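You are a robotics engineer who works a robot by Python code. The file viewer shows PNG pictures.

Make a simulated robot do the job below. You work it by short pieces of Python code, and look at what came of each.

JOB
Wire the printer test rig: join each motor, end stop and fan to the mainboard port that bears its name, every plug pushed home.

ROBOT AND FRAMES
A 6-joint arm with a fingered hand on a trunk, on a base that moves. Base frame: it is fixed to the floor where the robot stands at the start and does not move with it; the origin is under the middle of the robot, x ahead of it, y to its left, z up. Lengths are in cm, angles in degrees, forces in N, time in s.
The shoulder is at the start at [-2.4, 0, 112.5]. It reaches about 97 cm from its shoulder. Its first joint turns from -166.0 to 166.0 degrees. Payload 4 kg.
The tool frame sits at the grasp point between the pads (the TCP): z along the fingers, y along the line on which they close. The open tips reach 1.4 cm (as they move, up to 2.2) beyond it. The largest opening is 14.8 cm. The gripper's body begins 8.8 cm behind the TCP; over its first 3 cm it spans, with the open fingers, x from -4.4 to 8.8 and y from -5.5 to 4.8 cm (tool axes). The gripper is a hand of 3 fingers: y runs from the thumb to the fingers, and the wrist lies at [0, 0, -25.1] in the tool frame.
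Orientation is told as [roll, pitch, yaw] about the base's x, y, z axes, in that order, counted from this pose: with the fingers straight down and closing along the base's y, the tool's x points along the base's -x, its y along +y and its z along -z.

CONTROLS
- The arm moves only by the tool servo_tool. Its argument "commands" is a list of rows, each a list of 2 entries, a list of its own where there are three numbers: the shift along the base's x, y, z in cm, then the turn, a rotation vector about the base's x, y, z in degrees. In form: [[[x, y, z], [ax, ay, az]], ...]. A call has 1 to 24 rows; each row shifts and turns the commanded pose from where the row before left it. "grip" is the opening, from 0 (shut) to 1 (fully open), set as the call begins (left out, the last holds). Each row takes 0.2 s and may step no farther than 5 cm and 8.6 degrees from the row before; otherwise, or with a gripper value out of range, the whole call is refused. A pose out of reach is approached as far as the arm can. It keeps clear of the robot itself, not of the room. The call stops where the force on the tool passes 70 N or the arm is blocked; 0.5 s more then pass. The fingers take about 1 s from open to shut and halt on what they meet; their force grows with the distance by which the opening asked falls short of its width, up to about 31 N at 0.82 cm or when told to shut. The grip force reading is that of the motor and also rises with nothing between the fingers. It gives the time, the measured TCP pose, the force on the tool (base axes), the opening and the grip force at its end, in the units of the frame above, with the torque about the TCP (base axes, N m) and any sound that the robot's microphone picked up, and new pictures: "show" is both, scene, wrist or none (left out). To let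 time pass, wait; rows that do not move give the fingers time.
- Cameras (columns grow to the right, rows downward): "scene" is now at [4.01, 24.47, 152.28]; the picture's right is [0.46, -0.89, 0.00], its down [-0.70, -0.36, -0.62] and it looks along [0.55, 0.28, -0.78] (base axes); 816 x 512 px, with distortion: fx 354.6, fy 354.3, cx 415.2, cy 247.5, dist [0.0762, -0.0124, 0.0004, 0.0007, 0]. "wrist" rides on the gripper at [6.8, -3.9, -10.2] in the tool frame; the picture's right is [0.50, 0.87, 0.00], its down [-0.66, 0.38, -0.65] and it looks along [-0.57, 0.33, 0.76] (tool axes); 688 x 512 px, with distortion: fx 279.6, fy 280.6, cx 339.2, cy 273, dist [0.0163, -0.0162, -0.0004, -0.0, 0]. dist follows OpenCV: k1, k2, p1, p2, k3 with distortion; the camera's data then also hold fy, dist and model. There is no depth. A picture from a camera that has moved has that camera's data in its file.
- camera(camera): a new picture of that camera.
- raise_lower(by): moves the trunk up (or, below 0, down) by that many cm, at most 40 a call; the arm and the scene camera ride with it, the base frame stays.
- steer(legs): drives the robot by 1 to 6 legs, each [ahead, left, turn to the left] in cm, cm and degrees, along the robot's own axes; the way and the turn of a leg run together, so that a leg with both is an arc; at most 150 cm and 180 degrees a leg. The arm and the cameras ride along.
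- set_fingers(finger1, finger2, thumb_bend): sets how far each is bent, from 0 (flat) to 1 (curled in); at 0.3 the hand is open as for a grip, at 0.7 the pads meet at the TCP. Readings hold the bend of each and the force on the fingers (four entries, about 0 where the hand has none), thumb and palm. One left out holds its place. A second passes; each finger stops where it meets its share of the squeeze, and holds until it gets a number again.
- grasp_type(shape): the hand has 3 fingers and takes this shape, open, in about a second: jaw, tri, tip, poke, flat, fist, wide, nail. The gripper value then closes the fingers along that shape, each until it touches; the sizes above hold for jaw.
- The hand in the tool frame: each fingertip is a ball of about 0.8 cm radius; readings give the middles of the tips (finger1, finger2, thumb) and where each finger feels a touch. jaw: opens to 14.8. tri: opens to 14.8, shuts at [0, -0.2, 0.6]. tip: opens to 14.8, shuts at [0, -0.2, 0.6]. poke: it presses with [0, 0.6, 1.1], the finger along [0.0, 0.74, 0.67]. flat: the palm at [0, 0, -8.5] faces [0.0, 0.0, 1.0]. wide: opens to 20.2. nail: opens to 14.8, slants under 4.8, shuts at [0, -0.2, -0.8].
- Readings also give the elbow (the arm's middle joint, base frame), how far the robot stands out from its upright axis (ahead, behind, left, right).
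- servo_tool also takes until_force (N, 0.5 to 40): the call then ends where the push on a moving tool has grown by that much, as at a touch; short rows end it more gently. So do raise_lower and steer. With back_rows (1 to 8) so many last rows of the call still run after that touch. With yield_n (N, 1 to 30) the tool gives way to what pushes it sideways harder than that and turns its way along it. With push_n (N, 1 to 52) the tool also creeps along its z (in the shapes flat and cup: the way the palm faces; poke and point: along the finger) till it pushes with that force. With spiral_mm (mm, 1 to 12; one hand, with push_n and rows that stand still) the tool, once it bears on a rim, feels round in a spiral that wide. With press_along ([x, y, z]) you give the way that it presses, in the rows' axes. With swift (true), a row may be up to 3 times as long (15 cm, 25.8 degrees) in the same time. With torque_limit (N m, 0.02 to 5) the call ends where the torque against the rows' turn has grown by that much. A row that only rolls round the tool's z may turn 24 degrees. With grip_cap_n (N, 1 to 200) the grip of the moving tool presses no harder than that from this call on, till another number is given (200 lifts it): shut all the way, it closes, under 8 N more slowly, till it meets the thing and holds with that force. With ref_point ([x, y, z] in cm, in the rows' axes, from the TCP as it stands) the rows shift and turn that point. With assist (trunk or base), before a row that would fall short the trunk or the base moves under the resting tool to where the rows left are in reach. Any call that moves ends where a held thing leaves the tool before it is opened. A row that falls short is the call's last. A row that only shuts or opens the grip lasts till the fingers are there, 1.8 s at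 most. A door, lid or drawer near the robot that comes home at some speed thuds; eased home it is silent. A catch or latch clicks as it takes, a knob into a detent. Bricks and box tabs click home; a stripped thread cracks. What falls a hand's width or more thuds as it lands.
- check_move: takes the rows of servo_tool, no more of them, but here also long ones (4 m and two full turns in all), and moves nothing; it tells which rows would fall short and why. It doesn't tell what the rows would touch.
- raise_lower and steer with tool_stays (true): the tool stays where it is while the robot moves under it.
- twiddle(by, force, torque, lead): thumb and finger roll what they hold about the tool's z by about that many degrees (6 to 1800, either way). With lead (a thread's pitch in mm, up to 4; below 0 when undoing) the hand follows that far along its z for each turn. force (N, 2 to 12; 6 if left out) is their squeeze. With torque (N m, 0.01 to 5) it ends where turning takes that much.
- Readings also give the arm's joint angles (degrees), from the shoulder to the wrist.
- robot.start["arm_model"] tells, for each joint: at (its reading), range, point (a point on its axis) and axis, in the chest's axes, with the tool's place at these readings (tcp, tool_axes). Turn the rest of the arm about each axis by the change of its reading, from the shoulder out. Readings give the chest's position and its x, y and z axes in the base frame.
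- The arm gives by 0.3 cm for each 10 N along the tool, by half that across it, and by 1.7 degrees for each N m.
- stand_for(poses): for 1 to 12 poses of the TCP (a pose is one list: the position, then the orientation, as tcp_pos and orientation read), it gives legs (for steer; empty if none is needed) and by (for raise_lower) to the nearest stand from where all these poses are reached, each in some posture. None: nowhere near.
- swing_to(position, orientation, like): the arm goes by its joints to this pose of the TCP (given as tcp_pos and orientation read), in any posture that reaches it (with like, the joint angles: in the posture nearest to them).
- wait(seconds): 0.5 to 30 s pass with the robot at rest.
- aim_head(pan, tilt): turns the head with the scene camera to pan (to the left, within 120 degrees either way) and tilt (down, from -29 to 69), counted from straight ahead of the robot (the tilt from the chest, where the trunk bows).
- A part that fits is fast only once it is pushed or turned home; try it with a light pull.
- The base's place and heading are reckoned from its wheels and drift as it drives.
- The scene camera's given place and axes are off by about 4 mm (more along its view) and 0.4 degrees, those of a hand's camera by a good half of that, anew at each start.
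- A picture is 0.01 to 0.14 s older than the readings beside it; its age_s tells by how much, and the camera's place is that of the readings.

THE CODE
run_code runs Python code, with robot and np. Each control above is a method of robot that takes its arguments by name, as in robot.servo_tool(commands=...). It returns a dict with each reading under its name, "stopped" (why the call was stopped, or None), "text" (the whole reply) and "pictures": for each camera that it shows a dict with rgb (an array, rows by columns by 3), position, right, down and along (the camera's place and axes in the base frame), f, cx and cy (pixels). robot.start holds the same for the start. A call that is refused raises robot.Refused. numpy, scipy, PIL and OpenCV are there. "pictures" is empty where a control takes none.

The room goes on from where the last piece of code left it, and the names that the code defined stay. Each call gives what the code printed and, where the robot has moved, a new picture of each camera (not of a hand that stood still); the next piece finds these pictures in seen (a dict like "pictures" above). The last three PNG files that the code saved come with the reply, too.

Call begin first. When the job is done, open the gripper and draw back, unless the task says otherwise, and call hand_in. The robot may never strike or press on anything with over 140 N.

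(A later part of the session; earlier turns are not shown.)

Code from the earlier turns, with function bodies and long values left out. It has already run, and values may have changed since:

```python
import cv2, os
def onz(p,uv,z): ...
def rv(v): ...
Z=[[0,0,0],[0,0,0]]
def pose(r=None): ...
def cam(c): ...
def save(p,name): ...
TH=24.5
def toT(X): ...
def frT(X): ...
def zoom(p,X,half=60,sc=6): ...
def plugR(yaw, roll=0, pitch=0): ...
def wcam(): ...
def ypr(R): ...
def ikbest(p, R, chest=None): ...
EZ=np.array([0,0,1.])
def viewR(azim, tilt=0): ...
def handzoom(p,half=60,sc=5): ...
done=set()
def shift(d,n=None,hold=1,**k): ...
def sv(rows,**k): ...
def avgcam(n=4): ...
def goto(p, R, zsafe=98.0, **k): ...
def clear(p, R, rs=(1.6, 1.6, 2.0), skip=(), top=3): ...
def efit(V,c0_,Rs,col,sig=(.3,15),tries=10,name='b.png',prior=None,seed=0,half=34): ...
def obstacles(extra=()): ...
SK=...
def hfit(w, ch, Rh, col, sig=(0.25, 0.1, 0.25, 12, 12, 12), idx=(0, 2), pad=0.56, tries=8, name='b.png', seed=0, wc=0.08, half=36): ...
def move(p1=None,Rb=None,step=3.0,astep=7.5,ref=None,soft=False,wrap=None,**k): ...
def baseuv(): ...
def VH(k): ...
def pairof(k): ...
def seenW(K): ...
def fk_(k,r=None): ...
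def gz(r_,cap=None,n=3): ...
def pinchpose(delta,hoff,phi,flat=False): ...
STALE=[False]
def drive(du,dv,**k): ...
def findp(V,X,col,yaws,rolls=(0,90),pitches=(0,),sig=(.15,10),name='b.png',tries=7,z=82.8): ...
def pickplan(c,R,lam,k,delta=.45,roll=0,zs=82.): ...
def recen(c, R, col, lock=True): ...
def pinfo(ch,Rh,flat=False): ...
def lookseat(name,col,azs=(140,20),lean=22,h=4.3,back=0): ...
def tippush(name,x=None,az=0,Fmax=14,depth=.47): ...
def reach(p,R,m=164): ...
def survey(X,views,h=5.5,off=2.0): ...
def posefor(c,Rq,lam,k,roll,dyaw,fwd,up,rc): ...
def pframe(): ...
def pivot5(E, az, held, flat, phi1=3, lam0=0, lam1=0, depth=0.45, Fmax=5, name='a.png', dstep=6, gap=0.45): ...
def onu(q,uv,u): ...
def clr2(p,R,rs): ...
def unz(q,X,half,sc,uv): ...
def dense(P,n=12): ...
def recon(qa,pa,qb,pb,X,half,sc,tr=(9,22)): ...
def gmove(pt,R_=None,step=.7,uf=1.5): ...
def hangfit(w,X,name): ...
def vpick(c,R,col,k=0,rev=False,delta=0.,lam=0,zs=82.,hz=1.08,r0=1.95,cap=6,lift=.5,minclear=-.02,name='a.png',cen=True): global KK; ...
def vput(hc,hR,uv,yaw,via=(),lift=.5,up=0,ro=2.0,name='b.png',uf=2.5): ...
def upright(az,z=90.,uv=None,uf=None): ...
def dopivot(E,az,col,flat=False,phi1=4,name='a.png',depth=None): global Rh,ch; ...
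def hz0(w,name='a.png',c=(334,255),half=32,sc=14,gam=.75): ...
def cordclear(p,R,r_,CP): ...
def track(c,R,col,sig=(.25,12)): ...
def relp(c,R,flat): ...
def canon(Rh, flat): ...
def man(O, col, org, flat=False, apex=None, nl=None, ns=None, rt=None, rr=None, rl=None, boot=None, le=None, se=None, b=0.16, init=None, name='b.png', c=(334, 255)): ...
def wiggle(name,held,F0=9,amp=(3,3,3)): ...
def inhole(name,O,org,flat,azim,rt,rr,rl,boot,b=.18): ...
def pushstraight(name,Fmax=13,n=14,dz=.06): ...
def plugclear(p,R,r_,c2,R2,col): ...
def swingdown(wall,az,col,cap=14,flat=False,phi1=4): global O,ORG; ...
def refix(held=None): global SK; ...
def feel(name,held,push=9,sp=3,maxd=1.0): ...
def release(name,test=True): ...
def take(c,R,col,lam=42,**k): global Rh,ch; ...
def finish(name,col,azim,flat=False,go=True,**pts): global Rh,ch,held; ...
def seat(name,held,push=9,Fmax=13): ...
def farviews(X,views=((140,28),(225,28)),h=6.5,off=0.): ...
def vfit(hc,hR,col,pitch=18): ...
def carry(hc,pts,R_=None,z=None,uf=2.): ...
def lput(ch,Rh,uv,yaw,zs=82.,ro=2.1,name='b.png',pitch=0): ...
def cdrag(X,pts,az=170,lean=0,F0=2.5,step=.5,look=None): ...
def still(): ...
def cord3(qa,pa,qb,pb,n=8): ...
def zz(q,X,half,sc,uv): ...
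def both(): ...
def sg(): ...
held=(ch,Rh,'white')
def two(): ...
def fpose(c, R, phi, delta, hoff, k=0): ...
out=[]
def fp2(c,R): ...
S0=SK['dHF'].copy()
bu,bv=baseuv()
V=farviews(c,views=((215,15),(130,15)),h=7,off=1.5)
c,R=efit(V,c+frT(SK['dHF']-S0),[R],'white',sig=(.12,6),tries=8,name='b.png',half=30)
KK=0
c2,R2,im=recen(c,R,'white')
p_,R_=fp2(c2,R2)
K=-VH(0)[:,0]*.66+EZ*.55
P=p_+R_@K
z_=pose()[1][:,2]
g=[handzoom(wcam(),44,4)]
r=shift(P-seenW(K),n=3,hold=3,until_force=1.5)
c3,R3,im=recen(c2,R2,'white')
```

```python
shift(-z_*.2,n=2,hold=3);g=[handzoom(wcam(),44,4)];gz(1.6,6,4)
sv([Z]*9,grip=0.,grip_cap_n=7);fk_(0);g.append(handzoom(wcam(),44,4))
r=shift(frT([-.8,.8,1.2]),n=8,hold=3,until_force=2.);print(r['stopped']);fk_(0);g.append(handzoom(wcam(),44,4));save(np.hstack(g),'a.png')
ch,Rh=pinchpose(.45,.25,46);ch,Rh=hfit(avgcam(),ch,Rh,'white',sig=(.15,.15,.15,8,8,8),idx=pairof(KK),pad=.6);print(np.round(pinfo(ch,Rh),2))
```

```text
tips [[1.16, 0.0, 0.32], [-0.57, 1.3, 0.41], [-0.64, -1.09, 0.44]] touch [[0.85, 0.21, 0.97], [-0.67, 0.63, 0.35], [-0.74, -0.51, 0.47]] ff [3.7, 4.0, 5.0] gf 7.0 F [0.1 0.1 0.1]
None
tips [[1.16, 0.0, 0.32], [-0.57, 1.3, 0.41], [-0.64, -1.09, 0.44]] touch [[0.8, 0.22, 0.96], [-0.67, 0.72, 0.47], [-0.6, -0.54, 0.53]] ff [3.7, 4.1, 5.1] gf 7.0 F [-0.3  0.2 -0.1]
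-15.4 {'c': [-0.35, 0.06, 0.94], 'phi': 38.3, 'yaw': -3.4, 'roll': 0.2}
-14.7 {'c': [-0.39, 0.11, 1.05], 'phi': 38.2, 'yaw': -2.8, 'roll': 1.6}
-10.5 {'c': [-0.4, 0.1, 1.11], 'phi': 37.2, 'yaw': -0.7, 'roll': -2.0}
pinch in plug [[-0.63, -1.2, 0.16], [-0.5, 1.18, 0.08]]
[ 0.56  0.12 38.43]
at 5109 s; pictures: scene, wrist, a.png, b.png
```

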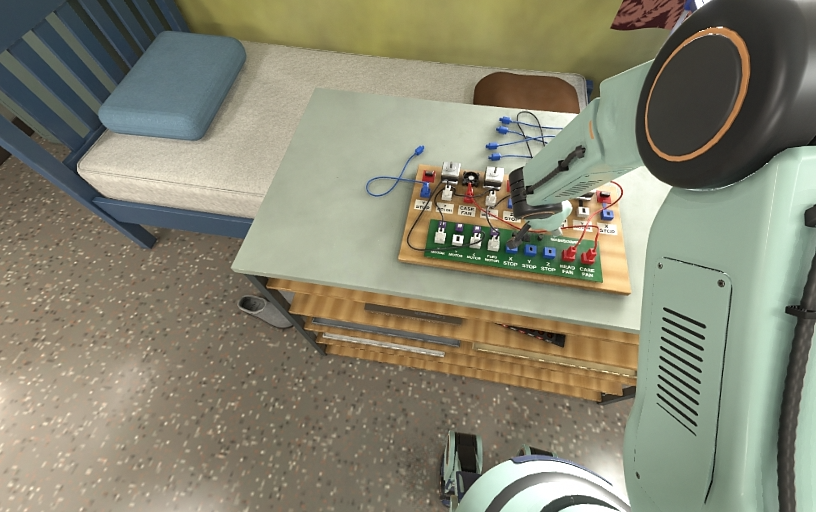

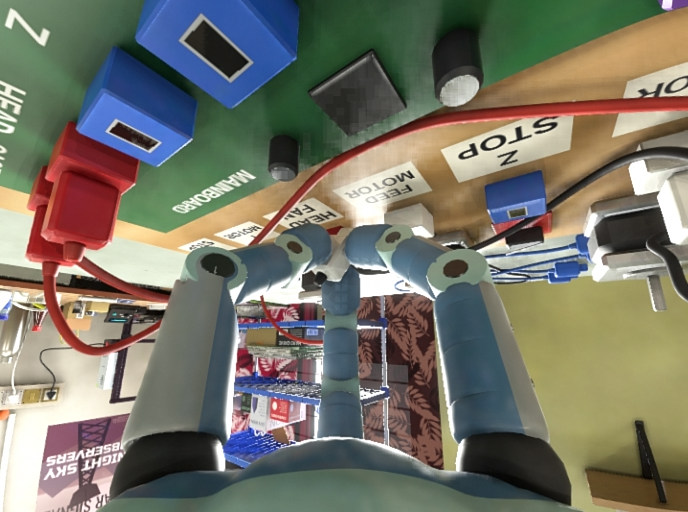

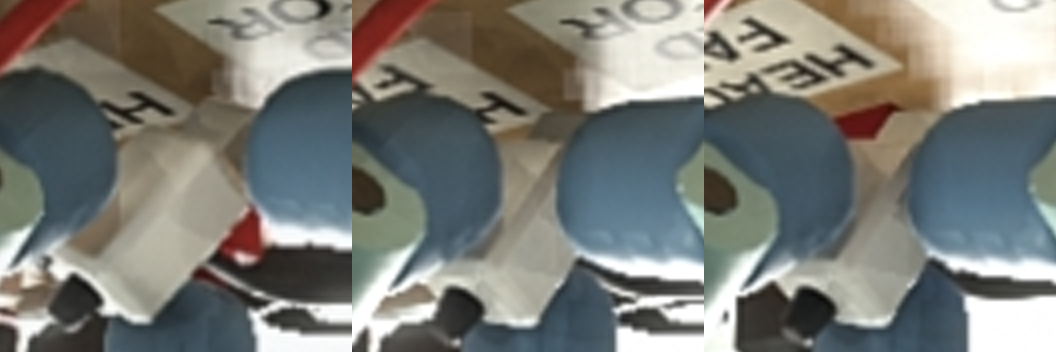

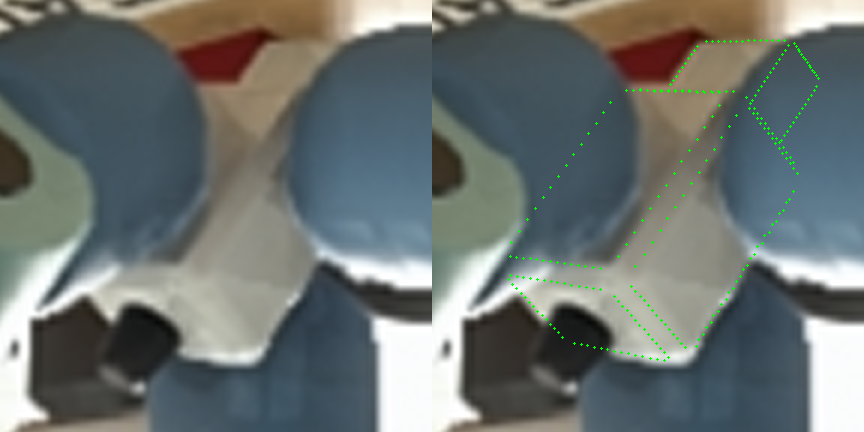

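```python
shift([0,0,2.5],n=4,until_force=2.);upright(268,90.5,(62.5,15.5),uf=2.);still();upright(270,90,(65,17.5),uf=2.);still();fk_(0)
ch,Rh=hfit(avgcam(),ch,Rh,'white',sig=(.12,.12,.12,7,5,6),idx=pairof(KK),pad=.6);print(np.round(pinfo(ch,Rh),2));g=[];two();save(g[0],'a.png')
```

```text
[62.5 16.1 91. ] [ 0.2  0.2 -0.3] [3.2, 4.4, 0.0, 0.1, 5.1, 0.1] [ -4.  38.   0.  86.  -1.  50. -22.]
[64.9 18.  90.4] [0.3 0.2 0.1] [3.2, 4.6, 0.0, 0.0, 5.0, 0.0] [ -5.  42.   0.  80.  -1.  52. -22.]
tips [[0.99, 0.12, 0.37], [-0.57, 1.3, 0.41], [-0.64, -1.09, 0.44]] touch [[0.79, 0.33, 1.05], [-0.57, 0.69, 0.48], [-0.68, -0.56, 0.48]] ff [3.2, 4.6, 5.0] gf 7.5 F [0.3 0.2 0.1]
-16.7 {'c': [-0.38, 0.07, 0.9], 'phi': 34.3, 'yaw': -1.5, 'roll': -3.4}
-16.3 {'c': [-0.37, 0.06, 0.91], 'phi': 34.7, 'yaw': -2.3, 'roll': -3.1}
-15.9 {'c': [-0.43, 0.11, 0.97], 'phi': 33.1, 'yaw': -1.8, 'roll': -2.5}
pinch in plug [[-0.55, -1.22, 0.05], [-0.5, 1.17, 0.12]]
[ 0.52  0.09 34.28]
at 5116 s; pictures: scene, wrist, b.png, a.png
```

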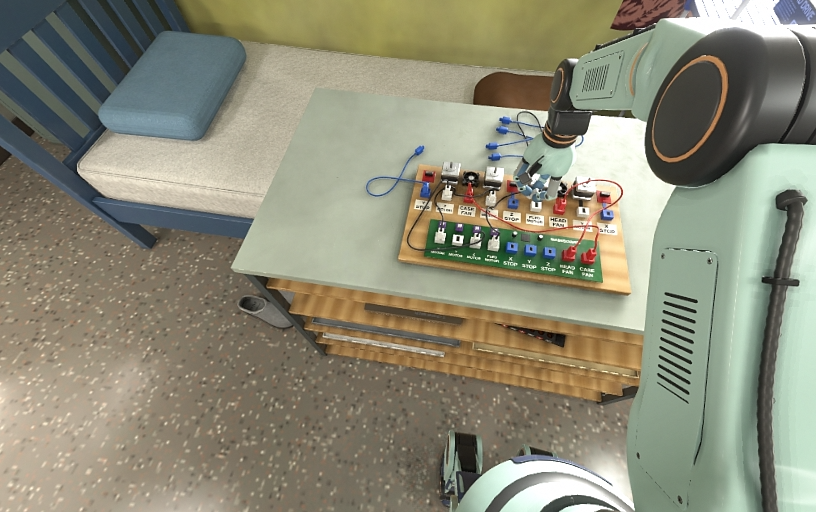

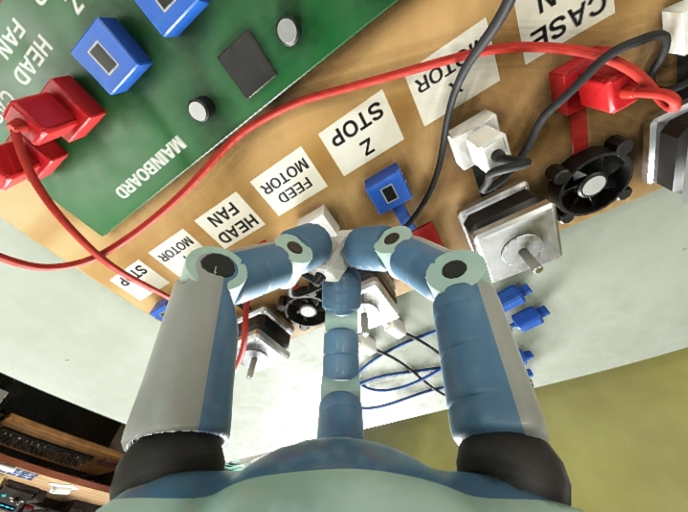

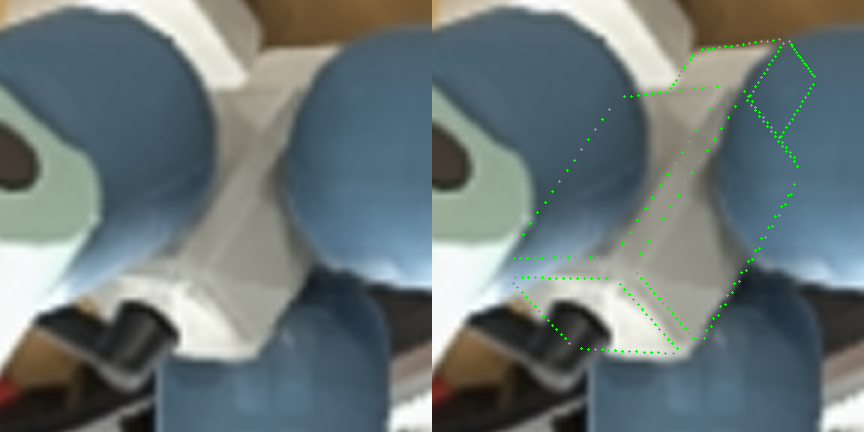

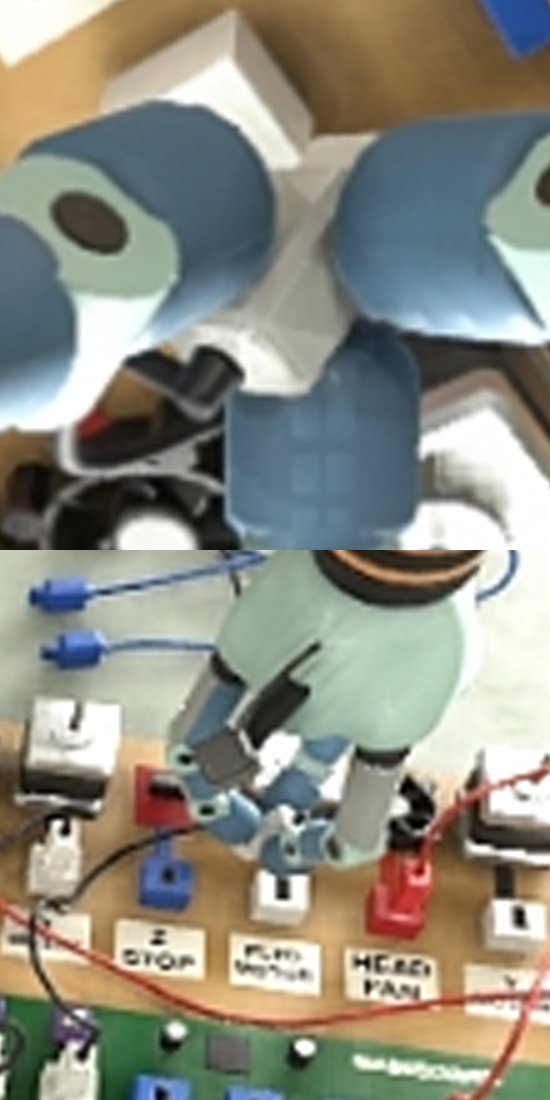

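```python
swingdown('dZS',270,'white',cap=12)
```

```text
delta,hoff,phi 0.52 0.09 34
wall at 1.81 nominal 1.74 height 1.5 1.42
[(1.4, -0.2, 5.0, 1.5), (1.2, 0.1, 5.6, 0.9), (1.4, -0.0, 3.6, 0.0), (0.3, 0.2, 2.7, 0.0), (0.2, -0.0, 2.6, 0.1), (0.1, 0.2, 2.6, 0.1)]
tips [[1.14, 0.07, 0.42], [-0.65, 1.3, 0.5], [-0.69, -1.22, 0.47]] touch [None, [-0.69, 0.56, 0.5], [-0.61, -0.53, 0.54]] ff [0.1, 2.8, 2.7] gf 3.4 F [-0.5  0.4 -0.5]
-14.8 {'c': [-0.64, 0.06, 1.05], 'phi': 10.0, 'yaw': 0.3, 'roll': -1.8}
-14.6 {'c': [-0.62, 0.06, 1.03], 'phi': 9.1, 'yaw': 0.5, 'roll': -2.2}
-14.2 {'c': [-0.64, 0.1, 1.1], 'phi': 10.1, 'yaw': 0.2, 'roll': -3.2}
pinch in plug [[-0.54, -1.25, 0.05], [-0.59, 1.27, 0.09]]
tips [[0.82, 0.02, 0.2], [-0.46, 1.3, 0.44], [-0.58, -1.1, 0.55]] touch [[0.06, 0.01, 0.28], [-0.54, 0.67, 0.32], [-0.56, -0.55, 0.45]] ff [3.0, 9.2, 9.4] gf 11.1 F [-0.1 -0.1  0.1]
[[0.1, 0.04, 0.36], [-0.56, 0.65, 0.41], [-0.57, -0.62, 0.49]] [[0.65, -0.0, 0.23], [-0.47, 1.12, 0.4], [-0.58, -1.1, 0.55]] [ 3.8 11.  11.6]
at 5136 s; pictures: scene, wrist, c.png, b.png, a.png
```

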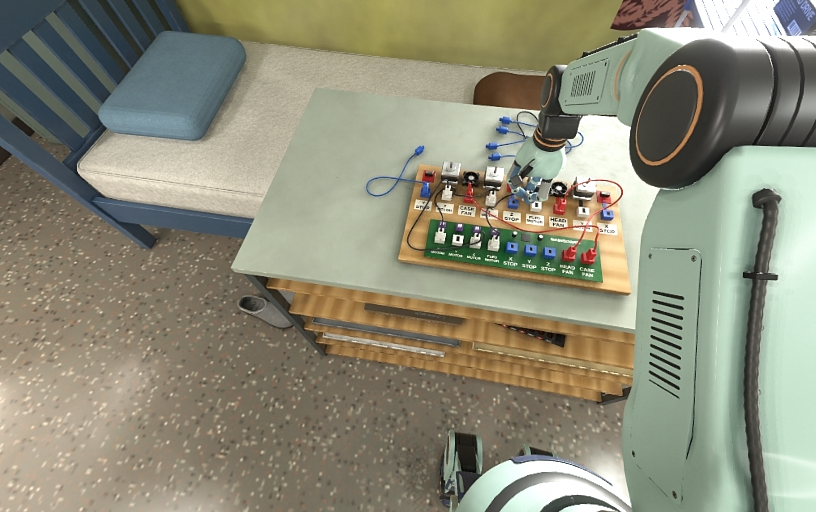

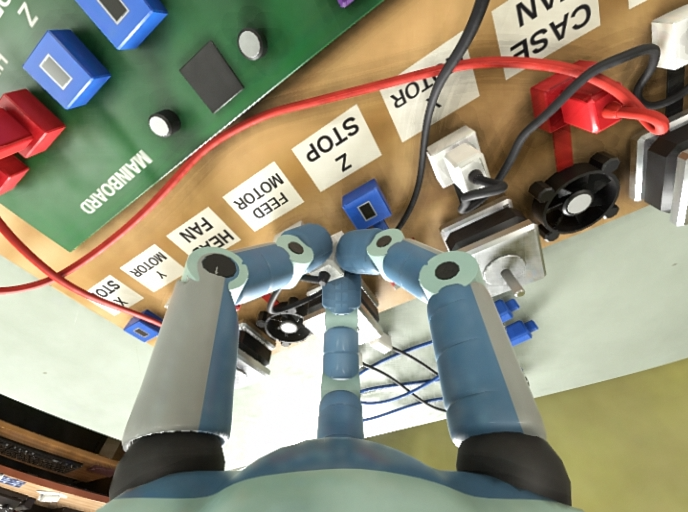

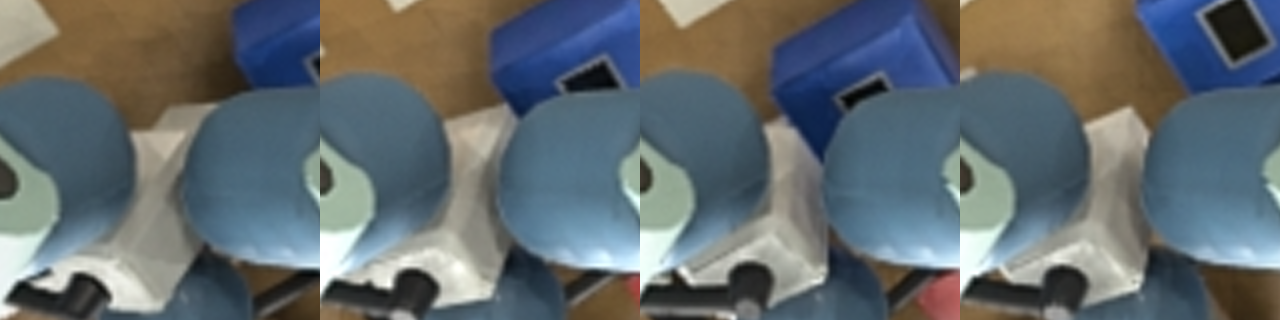

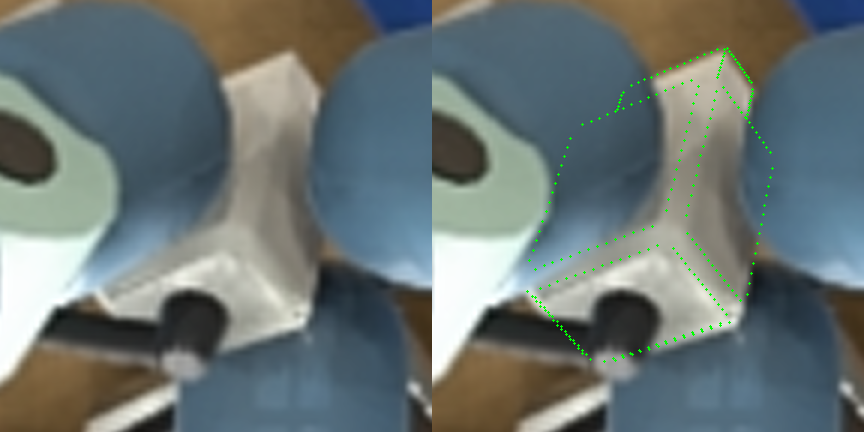

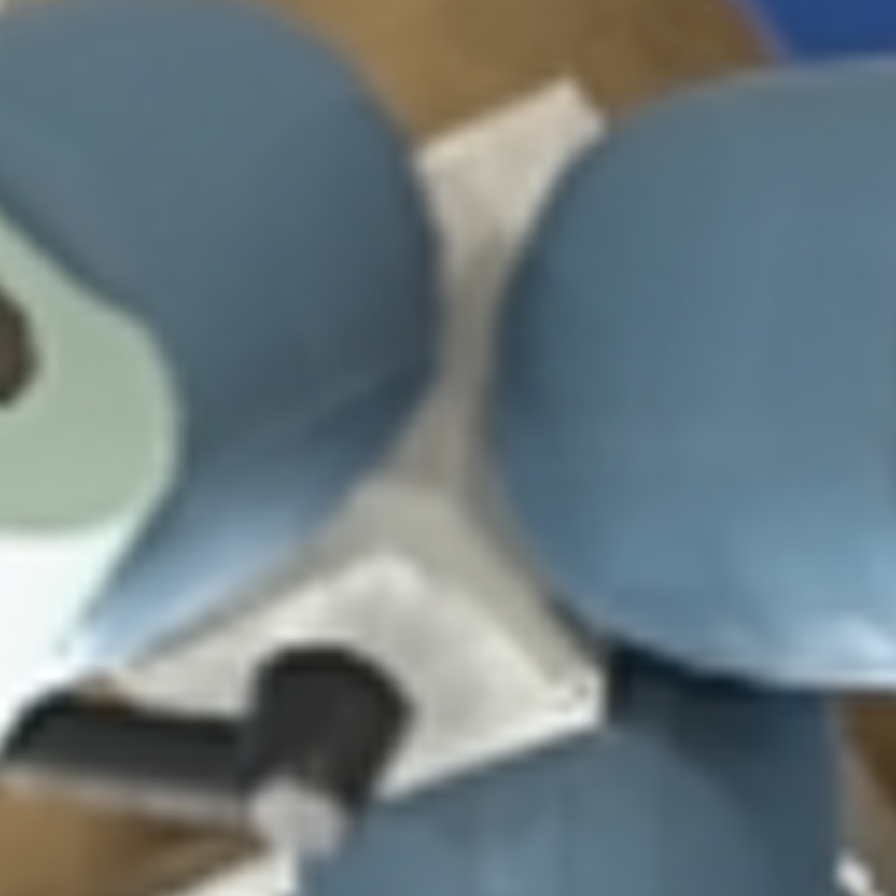

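```python
finish('dFM','white',180,go=False,apex=(568,79),nl=(420,155),ns=(602,126),rt=(390,575),rr=(548,700),boot=(333,708),le=(400,793));g=[];two();save(g[0],'a.png')
```

```text
4.4 {'c': [-0.6, 0.05, 0.84], 'phi': 11.8, 'yaw': 0.5, 'roll': -10.1} tip [-0.22  0.07  2.66] T [[-0.34, -0.13, 0.77], [-0.41, -0.61, 0.02], [-0.35, 0.64, 0.22]] sd [0.03 0.02 0.05 0.62 0.73 1.92] [-1.0, -0.3, -0.2, -1.1, 0.3, 1.9, 0.0, -0.1, 0.4, 0.4, -0.7, 0.4, 1.0, -0.6, 0.2, 0.1, -0.2, 0.1, 0.1, -0.6]
[(1.09, 'dHFplug', 'th3'), (1.39, 'board', 'f10'), (2.21, 'dHF', 'th1')] [(0.71, 'dHFplug', 'th3'), (1.14, 'board', 'f10'), (1.89, 'dHF', 'th1')]
tip-hole [-0.03 -0.04  0.29] tilt [-0.2  0.3] twist -0.1 F [ 0.4 -0.   0.1]
at 5144 s; pictures: scene, wrist, c.png, b.png, a.png
```

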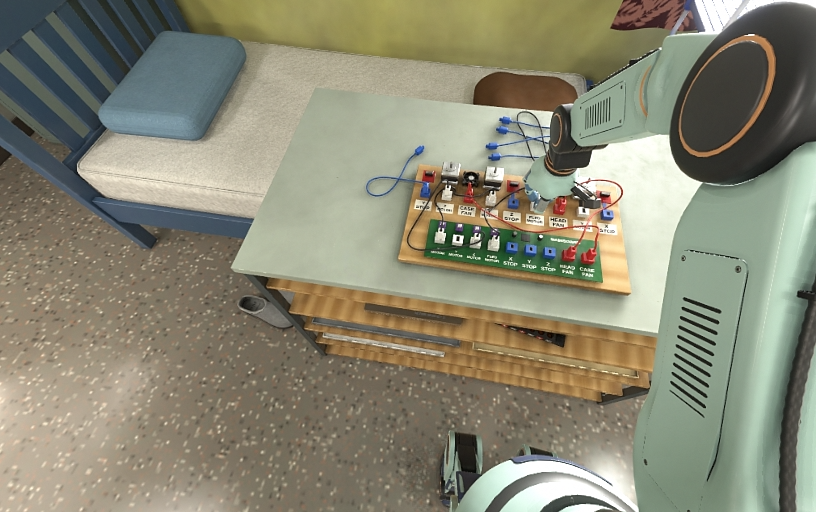

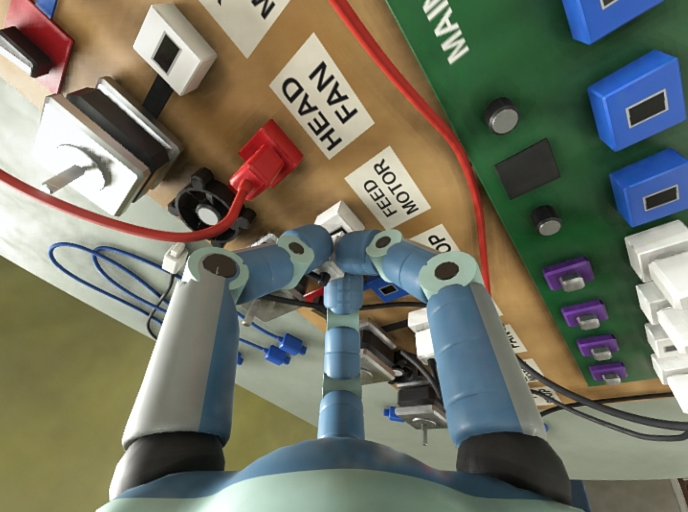

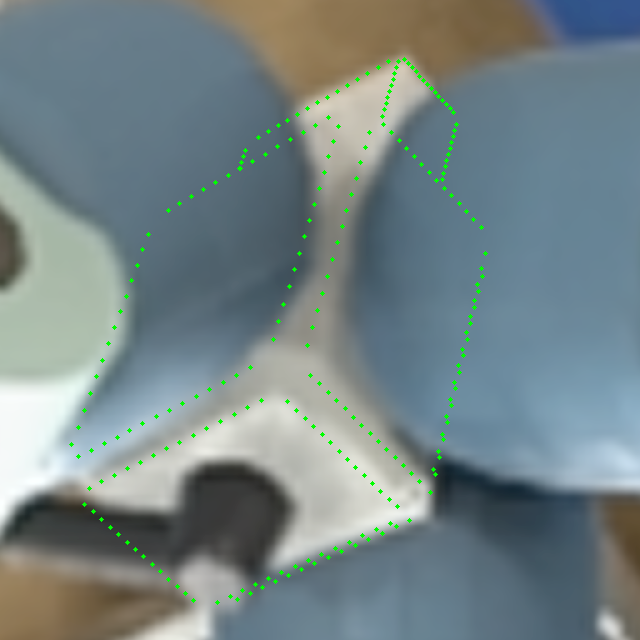

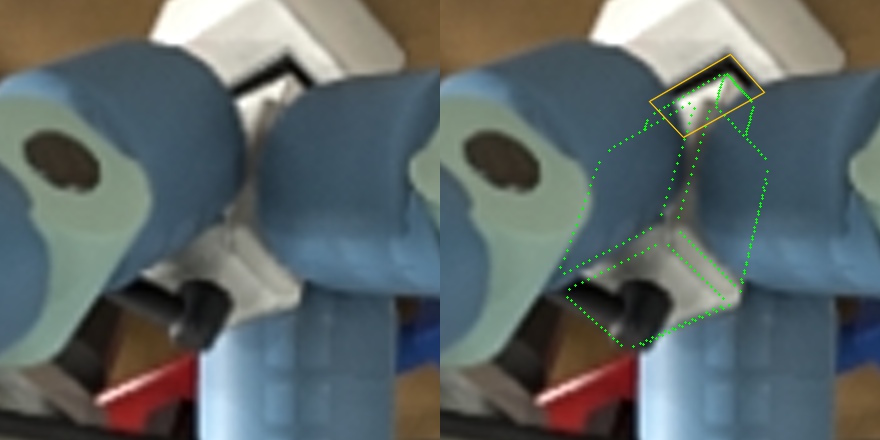

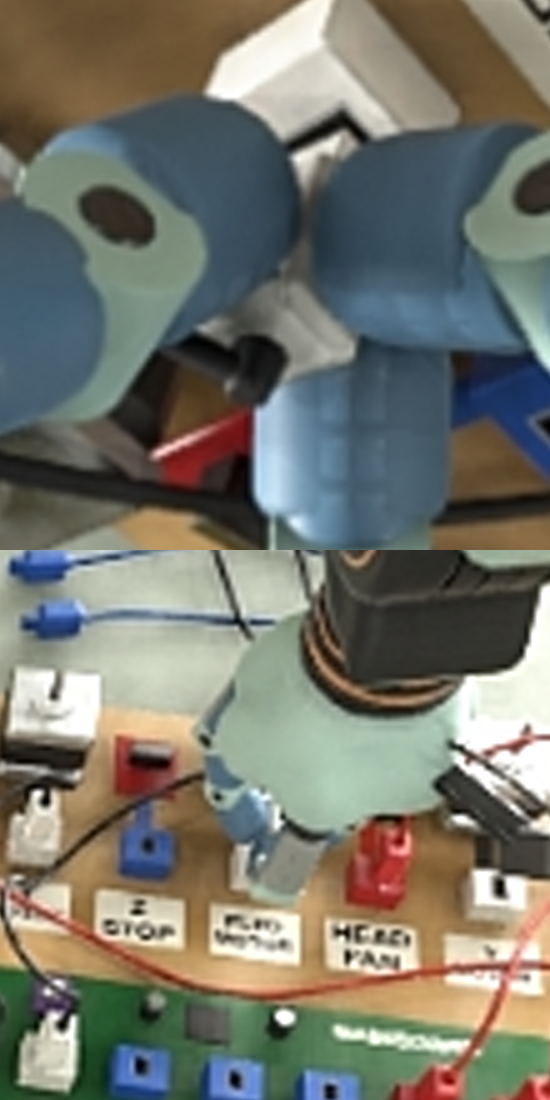

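```python
print(seat('dFM',held))
```

```text
touch [ 0.09  0.14 -0.05] [-0.  -2.2  1.8]
['heard: snap', 'stopped in row 4: it sank and bears again, or is held from two sides; the commanded pose is now the measured one']
after [-0.18  0.04 -0.72] [0.5 0.  1.3]
tips [[0.58, -0.07, 0.23], [-0.52, 1.11, 0.38], [-0.67, -1.17, 0.45]] touch [[-0.0, -0.04, 0.32], [-0.47, 0.67, 0.38], [-0.64, -0.57, 0.49]] ff [5.1, 10.7, 11.0] gf 12.3 F [0.5 0.  1.3]
True
at 5161 s; pictures: scene, wrist, a.png
```

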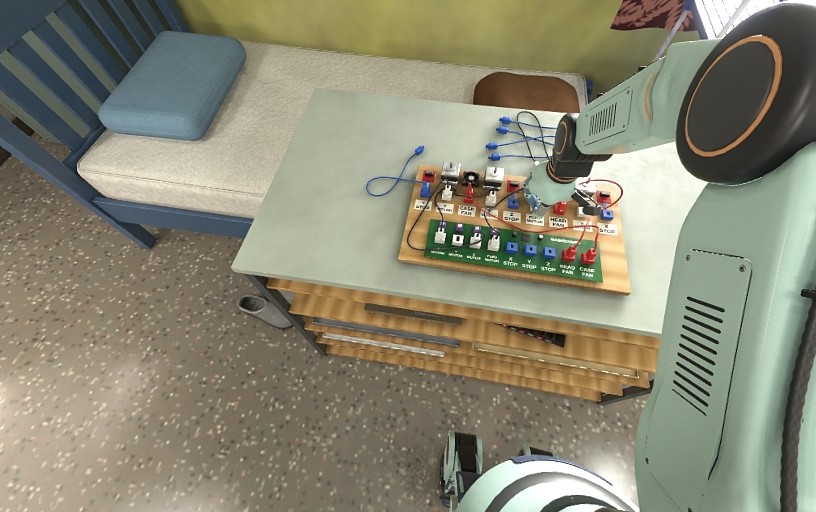

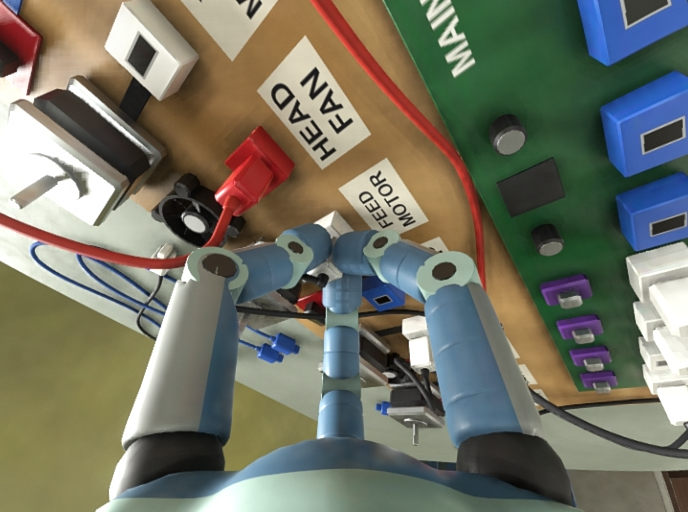

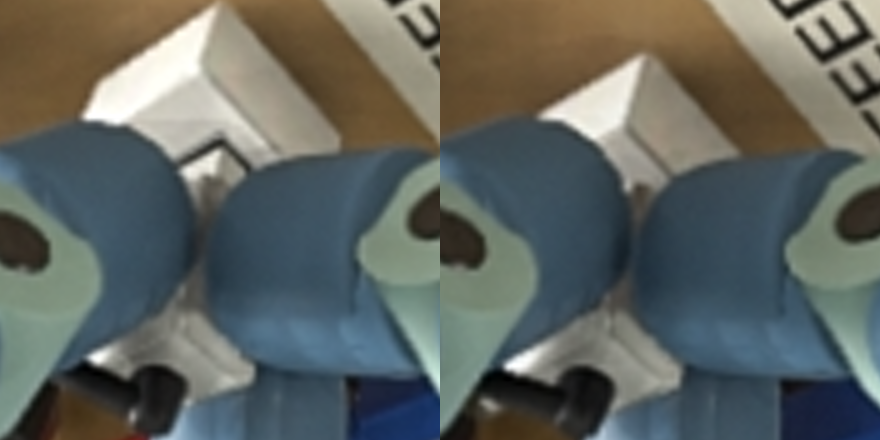

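```python
print(release('dFM'),len(done));shift([0,0,4],n=3);w0=avgcam(2);save(cv2.resize(w0['rgb'],None,fx=2,fy=2,interpolation=cv2.INTER_CUBIC),'a.png')
move(frT([66,25,100]),viewR(170,10));bu,bv=baseuv();drive(5-bu,38-bv)
X=frT([81,45,82.8]);V=farviews(X,views=((150,30),(215,30)),h=7,off=1.)
c,R=findp(V,X,'blue',(-30,0),rolls=(0,90));print(toT(c).round(2),ypr(R).round())
p_,R_=pickplan(c,R,42,0);print(ikbest(p_,R_),clear(p_,R_,(2.15,)*3))
```

```text
push [-0.1 -1.   5.2] []
pull [-0.4  0.3 -2. ] []
tips [[1.7, -0.02, 0.67], [-0.91, 1.56, 0.65], [-0.95, -1.68, 0.51]] touch [] ff [0.1, 0.1, 0.1] gf 0.1 F [ 0.   0.2 -0.2]
up None [0.0, 0.0, 0.0, 0.0, 0.0, 0.0]
True 11
base [ 4.18 37.96] 25.2 None
efit [(-152, [80.4, 45.84, 82.81], [-31.0, 2.0, 0.0]), (-151, [80.37, 45.82, 82.85], [-32.0, 1.0, 1.0]), (-149, [80.38, 45.81, 82.84], [-32.0, 1.0, 1.0])]
[80.4  45.84 82.81] [-31.   2.   0.]
(array([-14.,  63.,   0.,  59., -62.,  34., 153.]), True) [(-0.44, 'board', 'f25'), (-0.11, 'table', 'f20'), (0.35, 'dYSstop', 'f27')]
at 5186 s; pictures: scene, wrist, a.png, b.png
```

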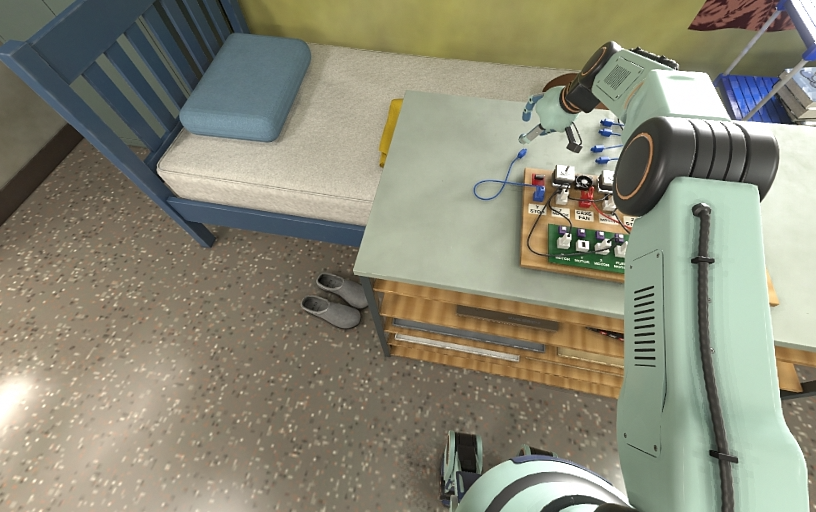

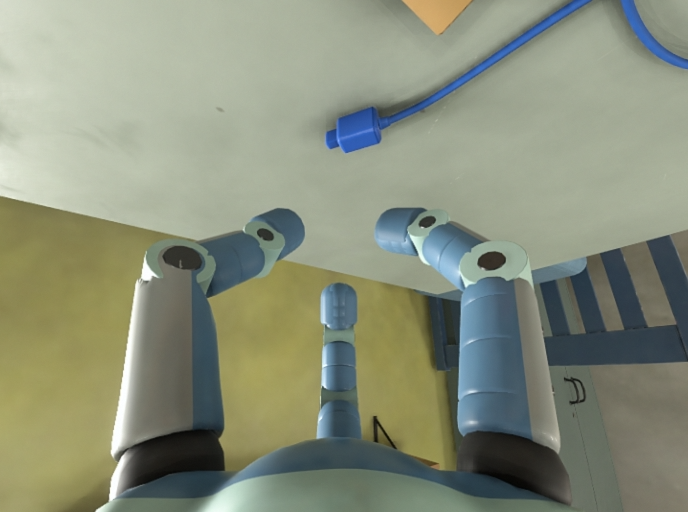

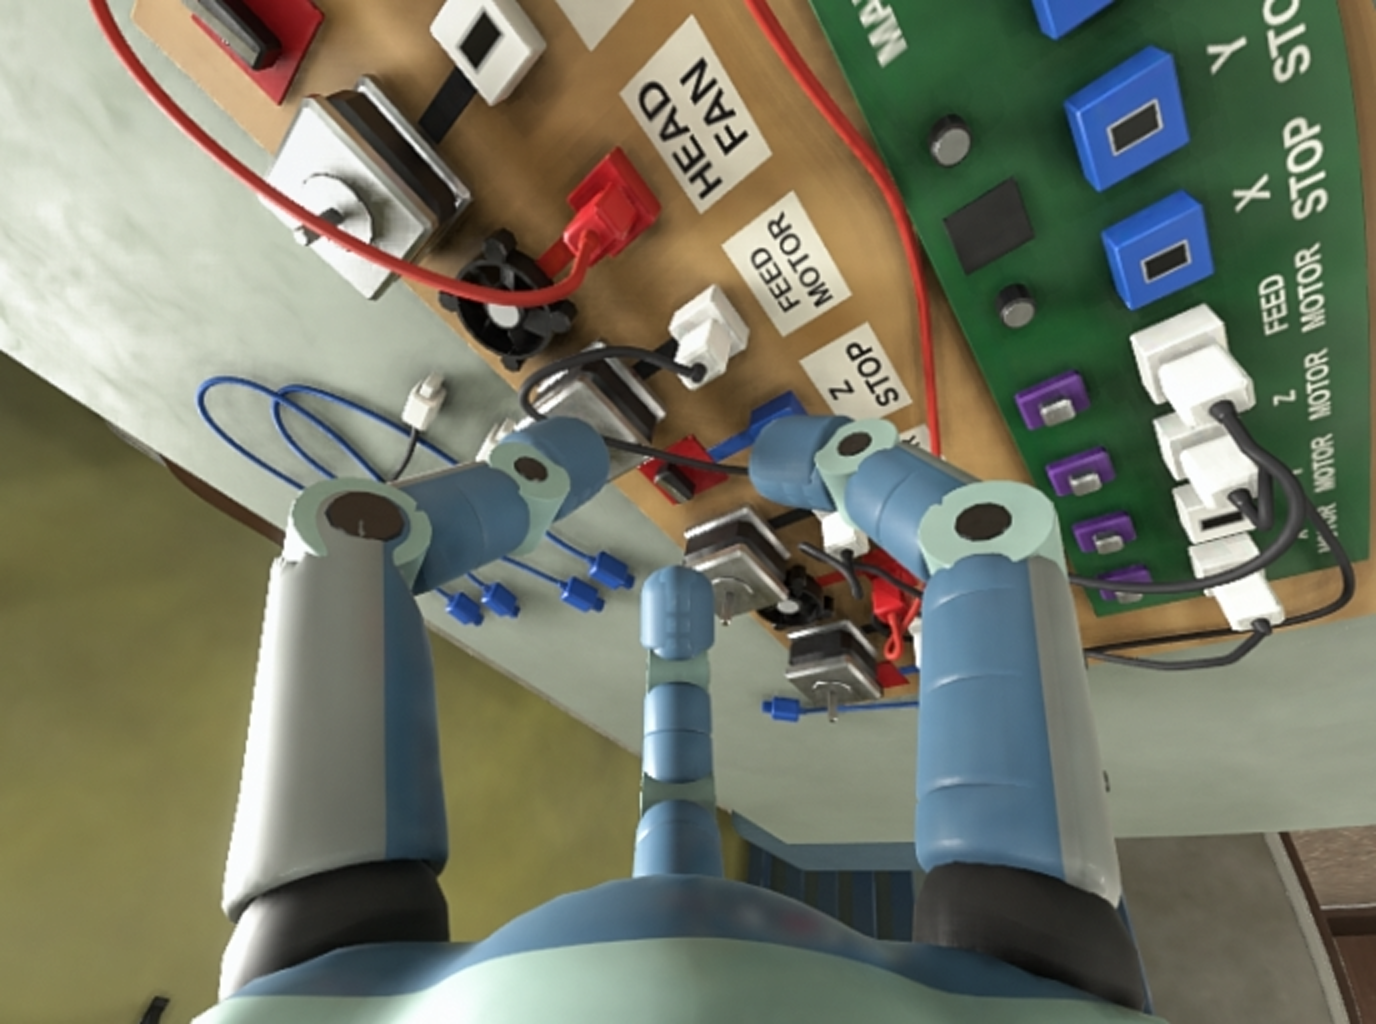

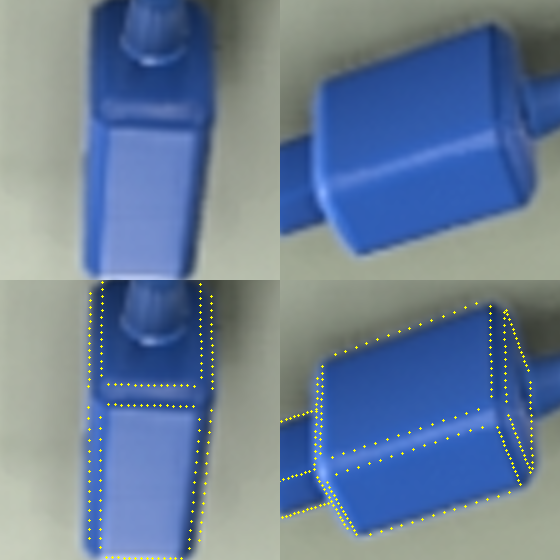

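```python
print('corner',toT(onz(V[1],[440,34],83.8)).round(2),[b for b in obstacles() if b[0]=='board'])
for lam in (42,36,30):
  for ro in (0,8,-8):
    p_,R_=pickplan(c,R,lam,0,roll=ro);print(lam,ro,ikbest(p_,R_)[0],clear(p_+[0,0,.1],R_,(2.0,)*3))
```

```text
corner [74.76 44.93 83.8 ] [('board', np.float64(46.80299058686552), np.float64(75.35299058686552), np.float64(-2.8667514921419466), np.float64(45.033248507858055), 82.3, 83.8)]
42 0 [-14.  63.   0.  59. -62.  34. 153.] [(-0.32, 'board', 'f25'), (0.04, 'table', 'f20'), (0.39, 'dYSstop', 'f27')]
42 8 [-12.  60.   0.  66. -71.  25. 166.] [(-0.54, 'board', 'f26'), (-0.2, 'table', 'f20'), (0.12, 'dYSstop', 'f27')]
42 -8 [-15.  67.   0.  51. -58.  44. 143.] [(-0.2, 'table', 'th0'), (0.1, 'board', 'f25'), (0.85, 'dYSstop', 'f27')]
36 0 [-12.  64.   0.  54. -47.  36. 137.] [(-0.06, 'board', 'f25'), (0.06, 'table', 'f20'), (0.52, 'dYSstop', 'f27')]
36 8 [-11.  60.   0.  62. -49.  26. 145.] [(-0.39, 'board', 'f25'), (-0.18, 'table', 'f20'), (0.11, 'dYSstop', 'f27')]
36 -8 [-14.  69.   0.  44. -45.  48. 130.] [(-0.18, 'table', 'th0'), (0.39, 'board', 'f25'), (1.13, 'dYSstop', 'f27')]
30 0 [-11.  66.   0.  47. -33.  42. 124.] [(0.09, 'table', 'f20'), (0.22, 'board', 'f25'), (0.79, 'dYSstop', 'f27')]
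30 8 [ -9.  61.   0.  56. -30.  30. 126.] [(-0.19, 'board', 'f25'), (-0.15, 'table', 'f20'), (0.23, 'dYSstop', 'f27')]
30 -8 [-13.  73.   0.  32. -34.  55. 119.] [(-0.15, 'table', 'th0'), (0.69, 'board', 'f25'), (1.47, 'dYSstop', 'f27')]
at 5186 s; pictures: none, as the robot has not moved
```

```python
R=plugR(TH-31);take(c,R,'blue',lam=37,roll=-2,hz=1.0)
```

```text
clear [(0.05, 'board', 'f25'), (0.07, 'table', 'th0'), (0.65, 'dYSstop', 'f27')]
recen [-0.02 -0.15] -0.3 -57.1
height 1.02 tips [[1.41, -0.03, 0.53], [-0.78, 1.37, 0.64], [-0.78, -1.35, 0.49]] touch [None, None, [-1.16, -1.1, 1.29]] ff [0.0, 0.3, 1.7] gf 0.6 F [ 0.  -0.1  1.6]
tips [[1.2, -0.0, 0.36], [-0.66, 1.16, 0.49], [-0.69, -1.11, 0.52]] touch [[0.79, 0.02, 0.88], [-0.7, 0.66, 0.48], [-0.71, -0.53, 0.48]] ff [1.8, 3.6, 3.6] gf 4.8 F [0.3 0.  1.2]
tips [[1.16, -0.05, 0.46], [-0.66, 1.16, 0.49], [-0.69, -1.11, 0.52]] touch [[0.68, 0.04, 1.07], [-0.67, 0.64, 0.5], [-0.59, -0.55, 0.52]] ff [1.2, 5.5, 5.6] gf 6.9 F [-0.1  0.1  0.1]
-21.1 {'c': [-0.38, 0.02, 1.15], 'phi': 50.4, 'yaw': -1.5, 'roll': -2.7}
-20.9 {'c': [-0.38, 0.0, 1.13], 'phi': 50.5, 'yaw': -1.2, 'roll': -1.7}
-19.2 {'c': [-0.39, 0.02, 1.11], 'phi': 48.8, 'yaw': 0.2, 'roll': 5.9}
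pinch in plug [[-0.66, -1.14, 0.27], [-0.61, 1.14, 0.34]]
[ 0.64  0.31 50.39]
at 5204 s; pictures: scene, wrist, a.png, b.png
```

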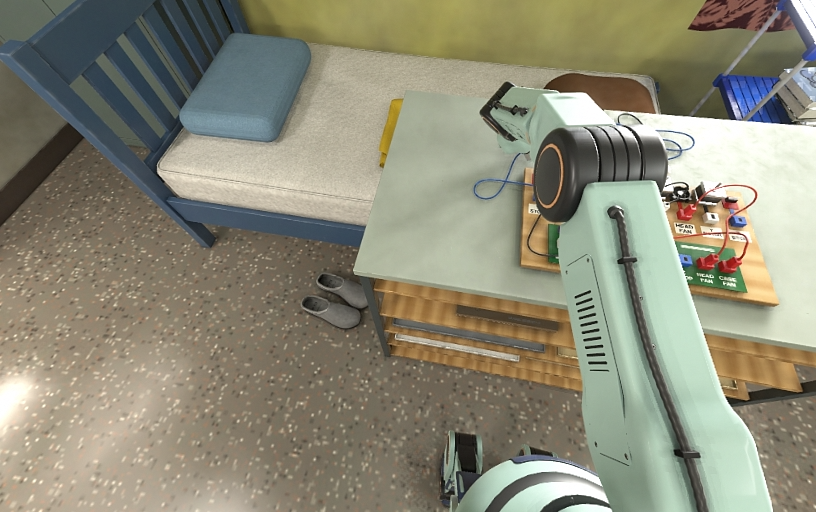

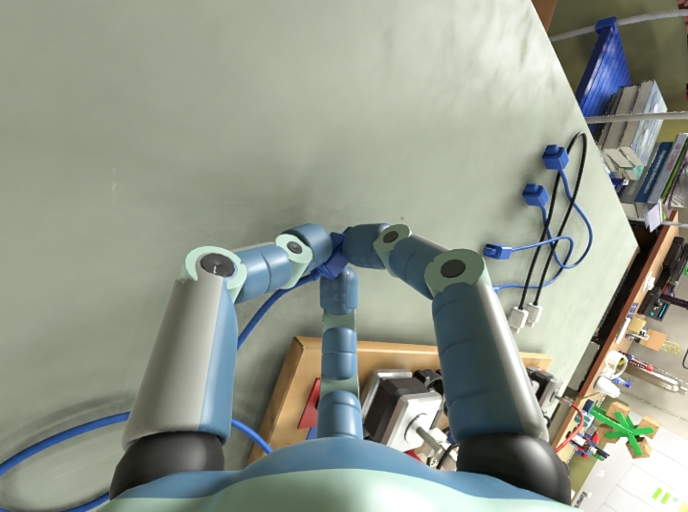

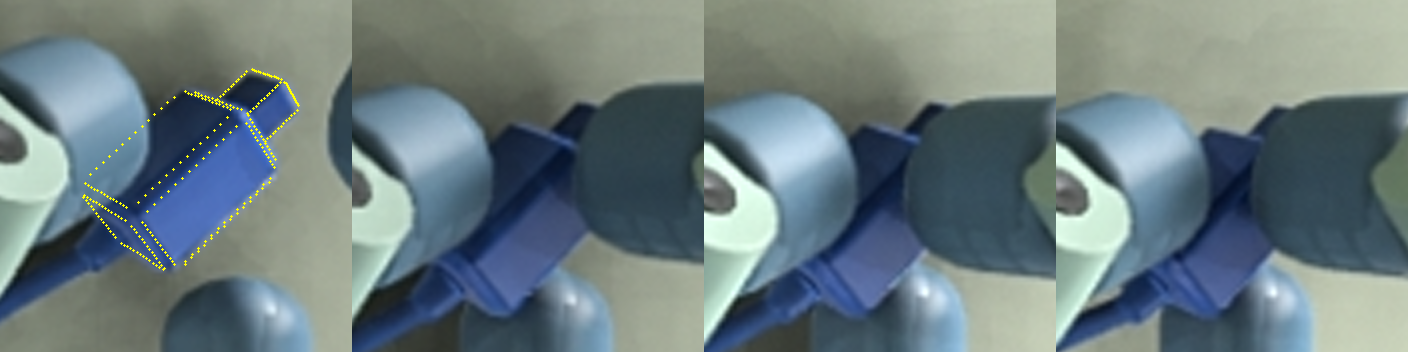

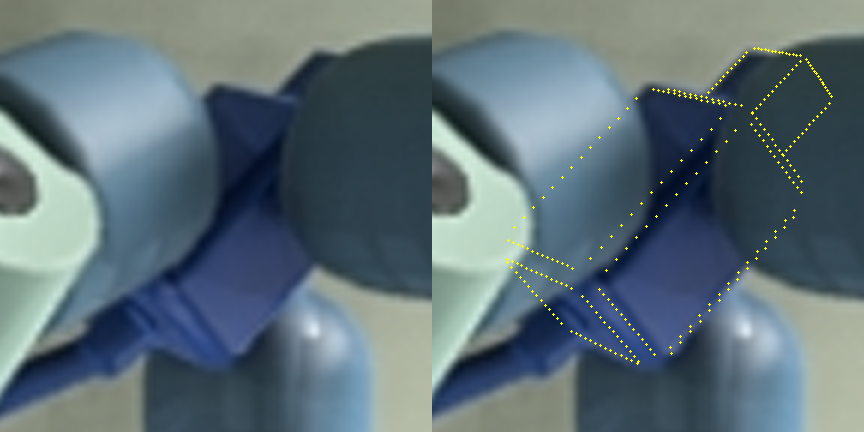

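```python
held=(ch,Rh,'blue');robot.aim_head(pan=10,tilt=50);g=[]
def sg(): g.append(zoom(cam('scene'),frT([66,48,90]),90,3)[0])
upright(160,93,(72,53),uf=2.);still();sg()
upright(180,104,(62,58),uf=2.);still();sg()
upright(180,110,(50,52),uf=2.);still();sg()
save(np.hstack(g),'a.png')
```

```text
[72.8 53.  93.7] [ 0.3 -0.1 -0.1] [0.8, 6.7, 0.0, 0.1, 6.6, 0.0] [-11.  72.   0.  13.  -1.  88.  93.]
[ 62.7  58.2 104.3] [ 0.3 -0.2 -0.1] [0.8, 6.7, 0.0, 0.0, 6.5, 0.0] [-20.  40.   0.  59.  -6.  75.  82.]
[ 50.6  51.9 110.3] [ 0.2  0.1 -0.4] [0.7, 6.7, 0.0, 0.0, 6.5, 0.1] [-18.  15.   0.  92.  -6.  67.  81.]
at 5227 s; pictures: scene, wrist, a.png
```

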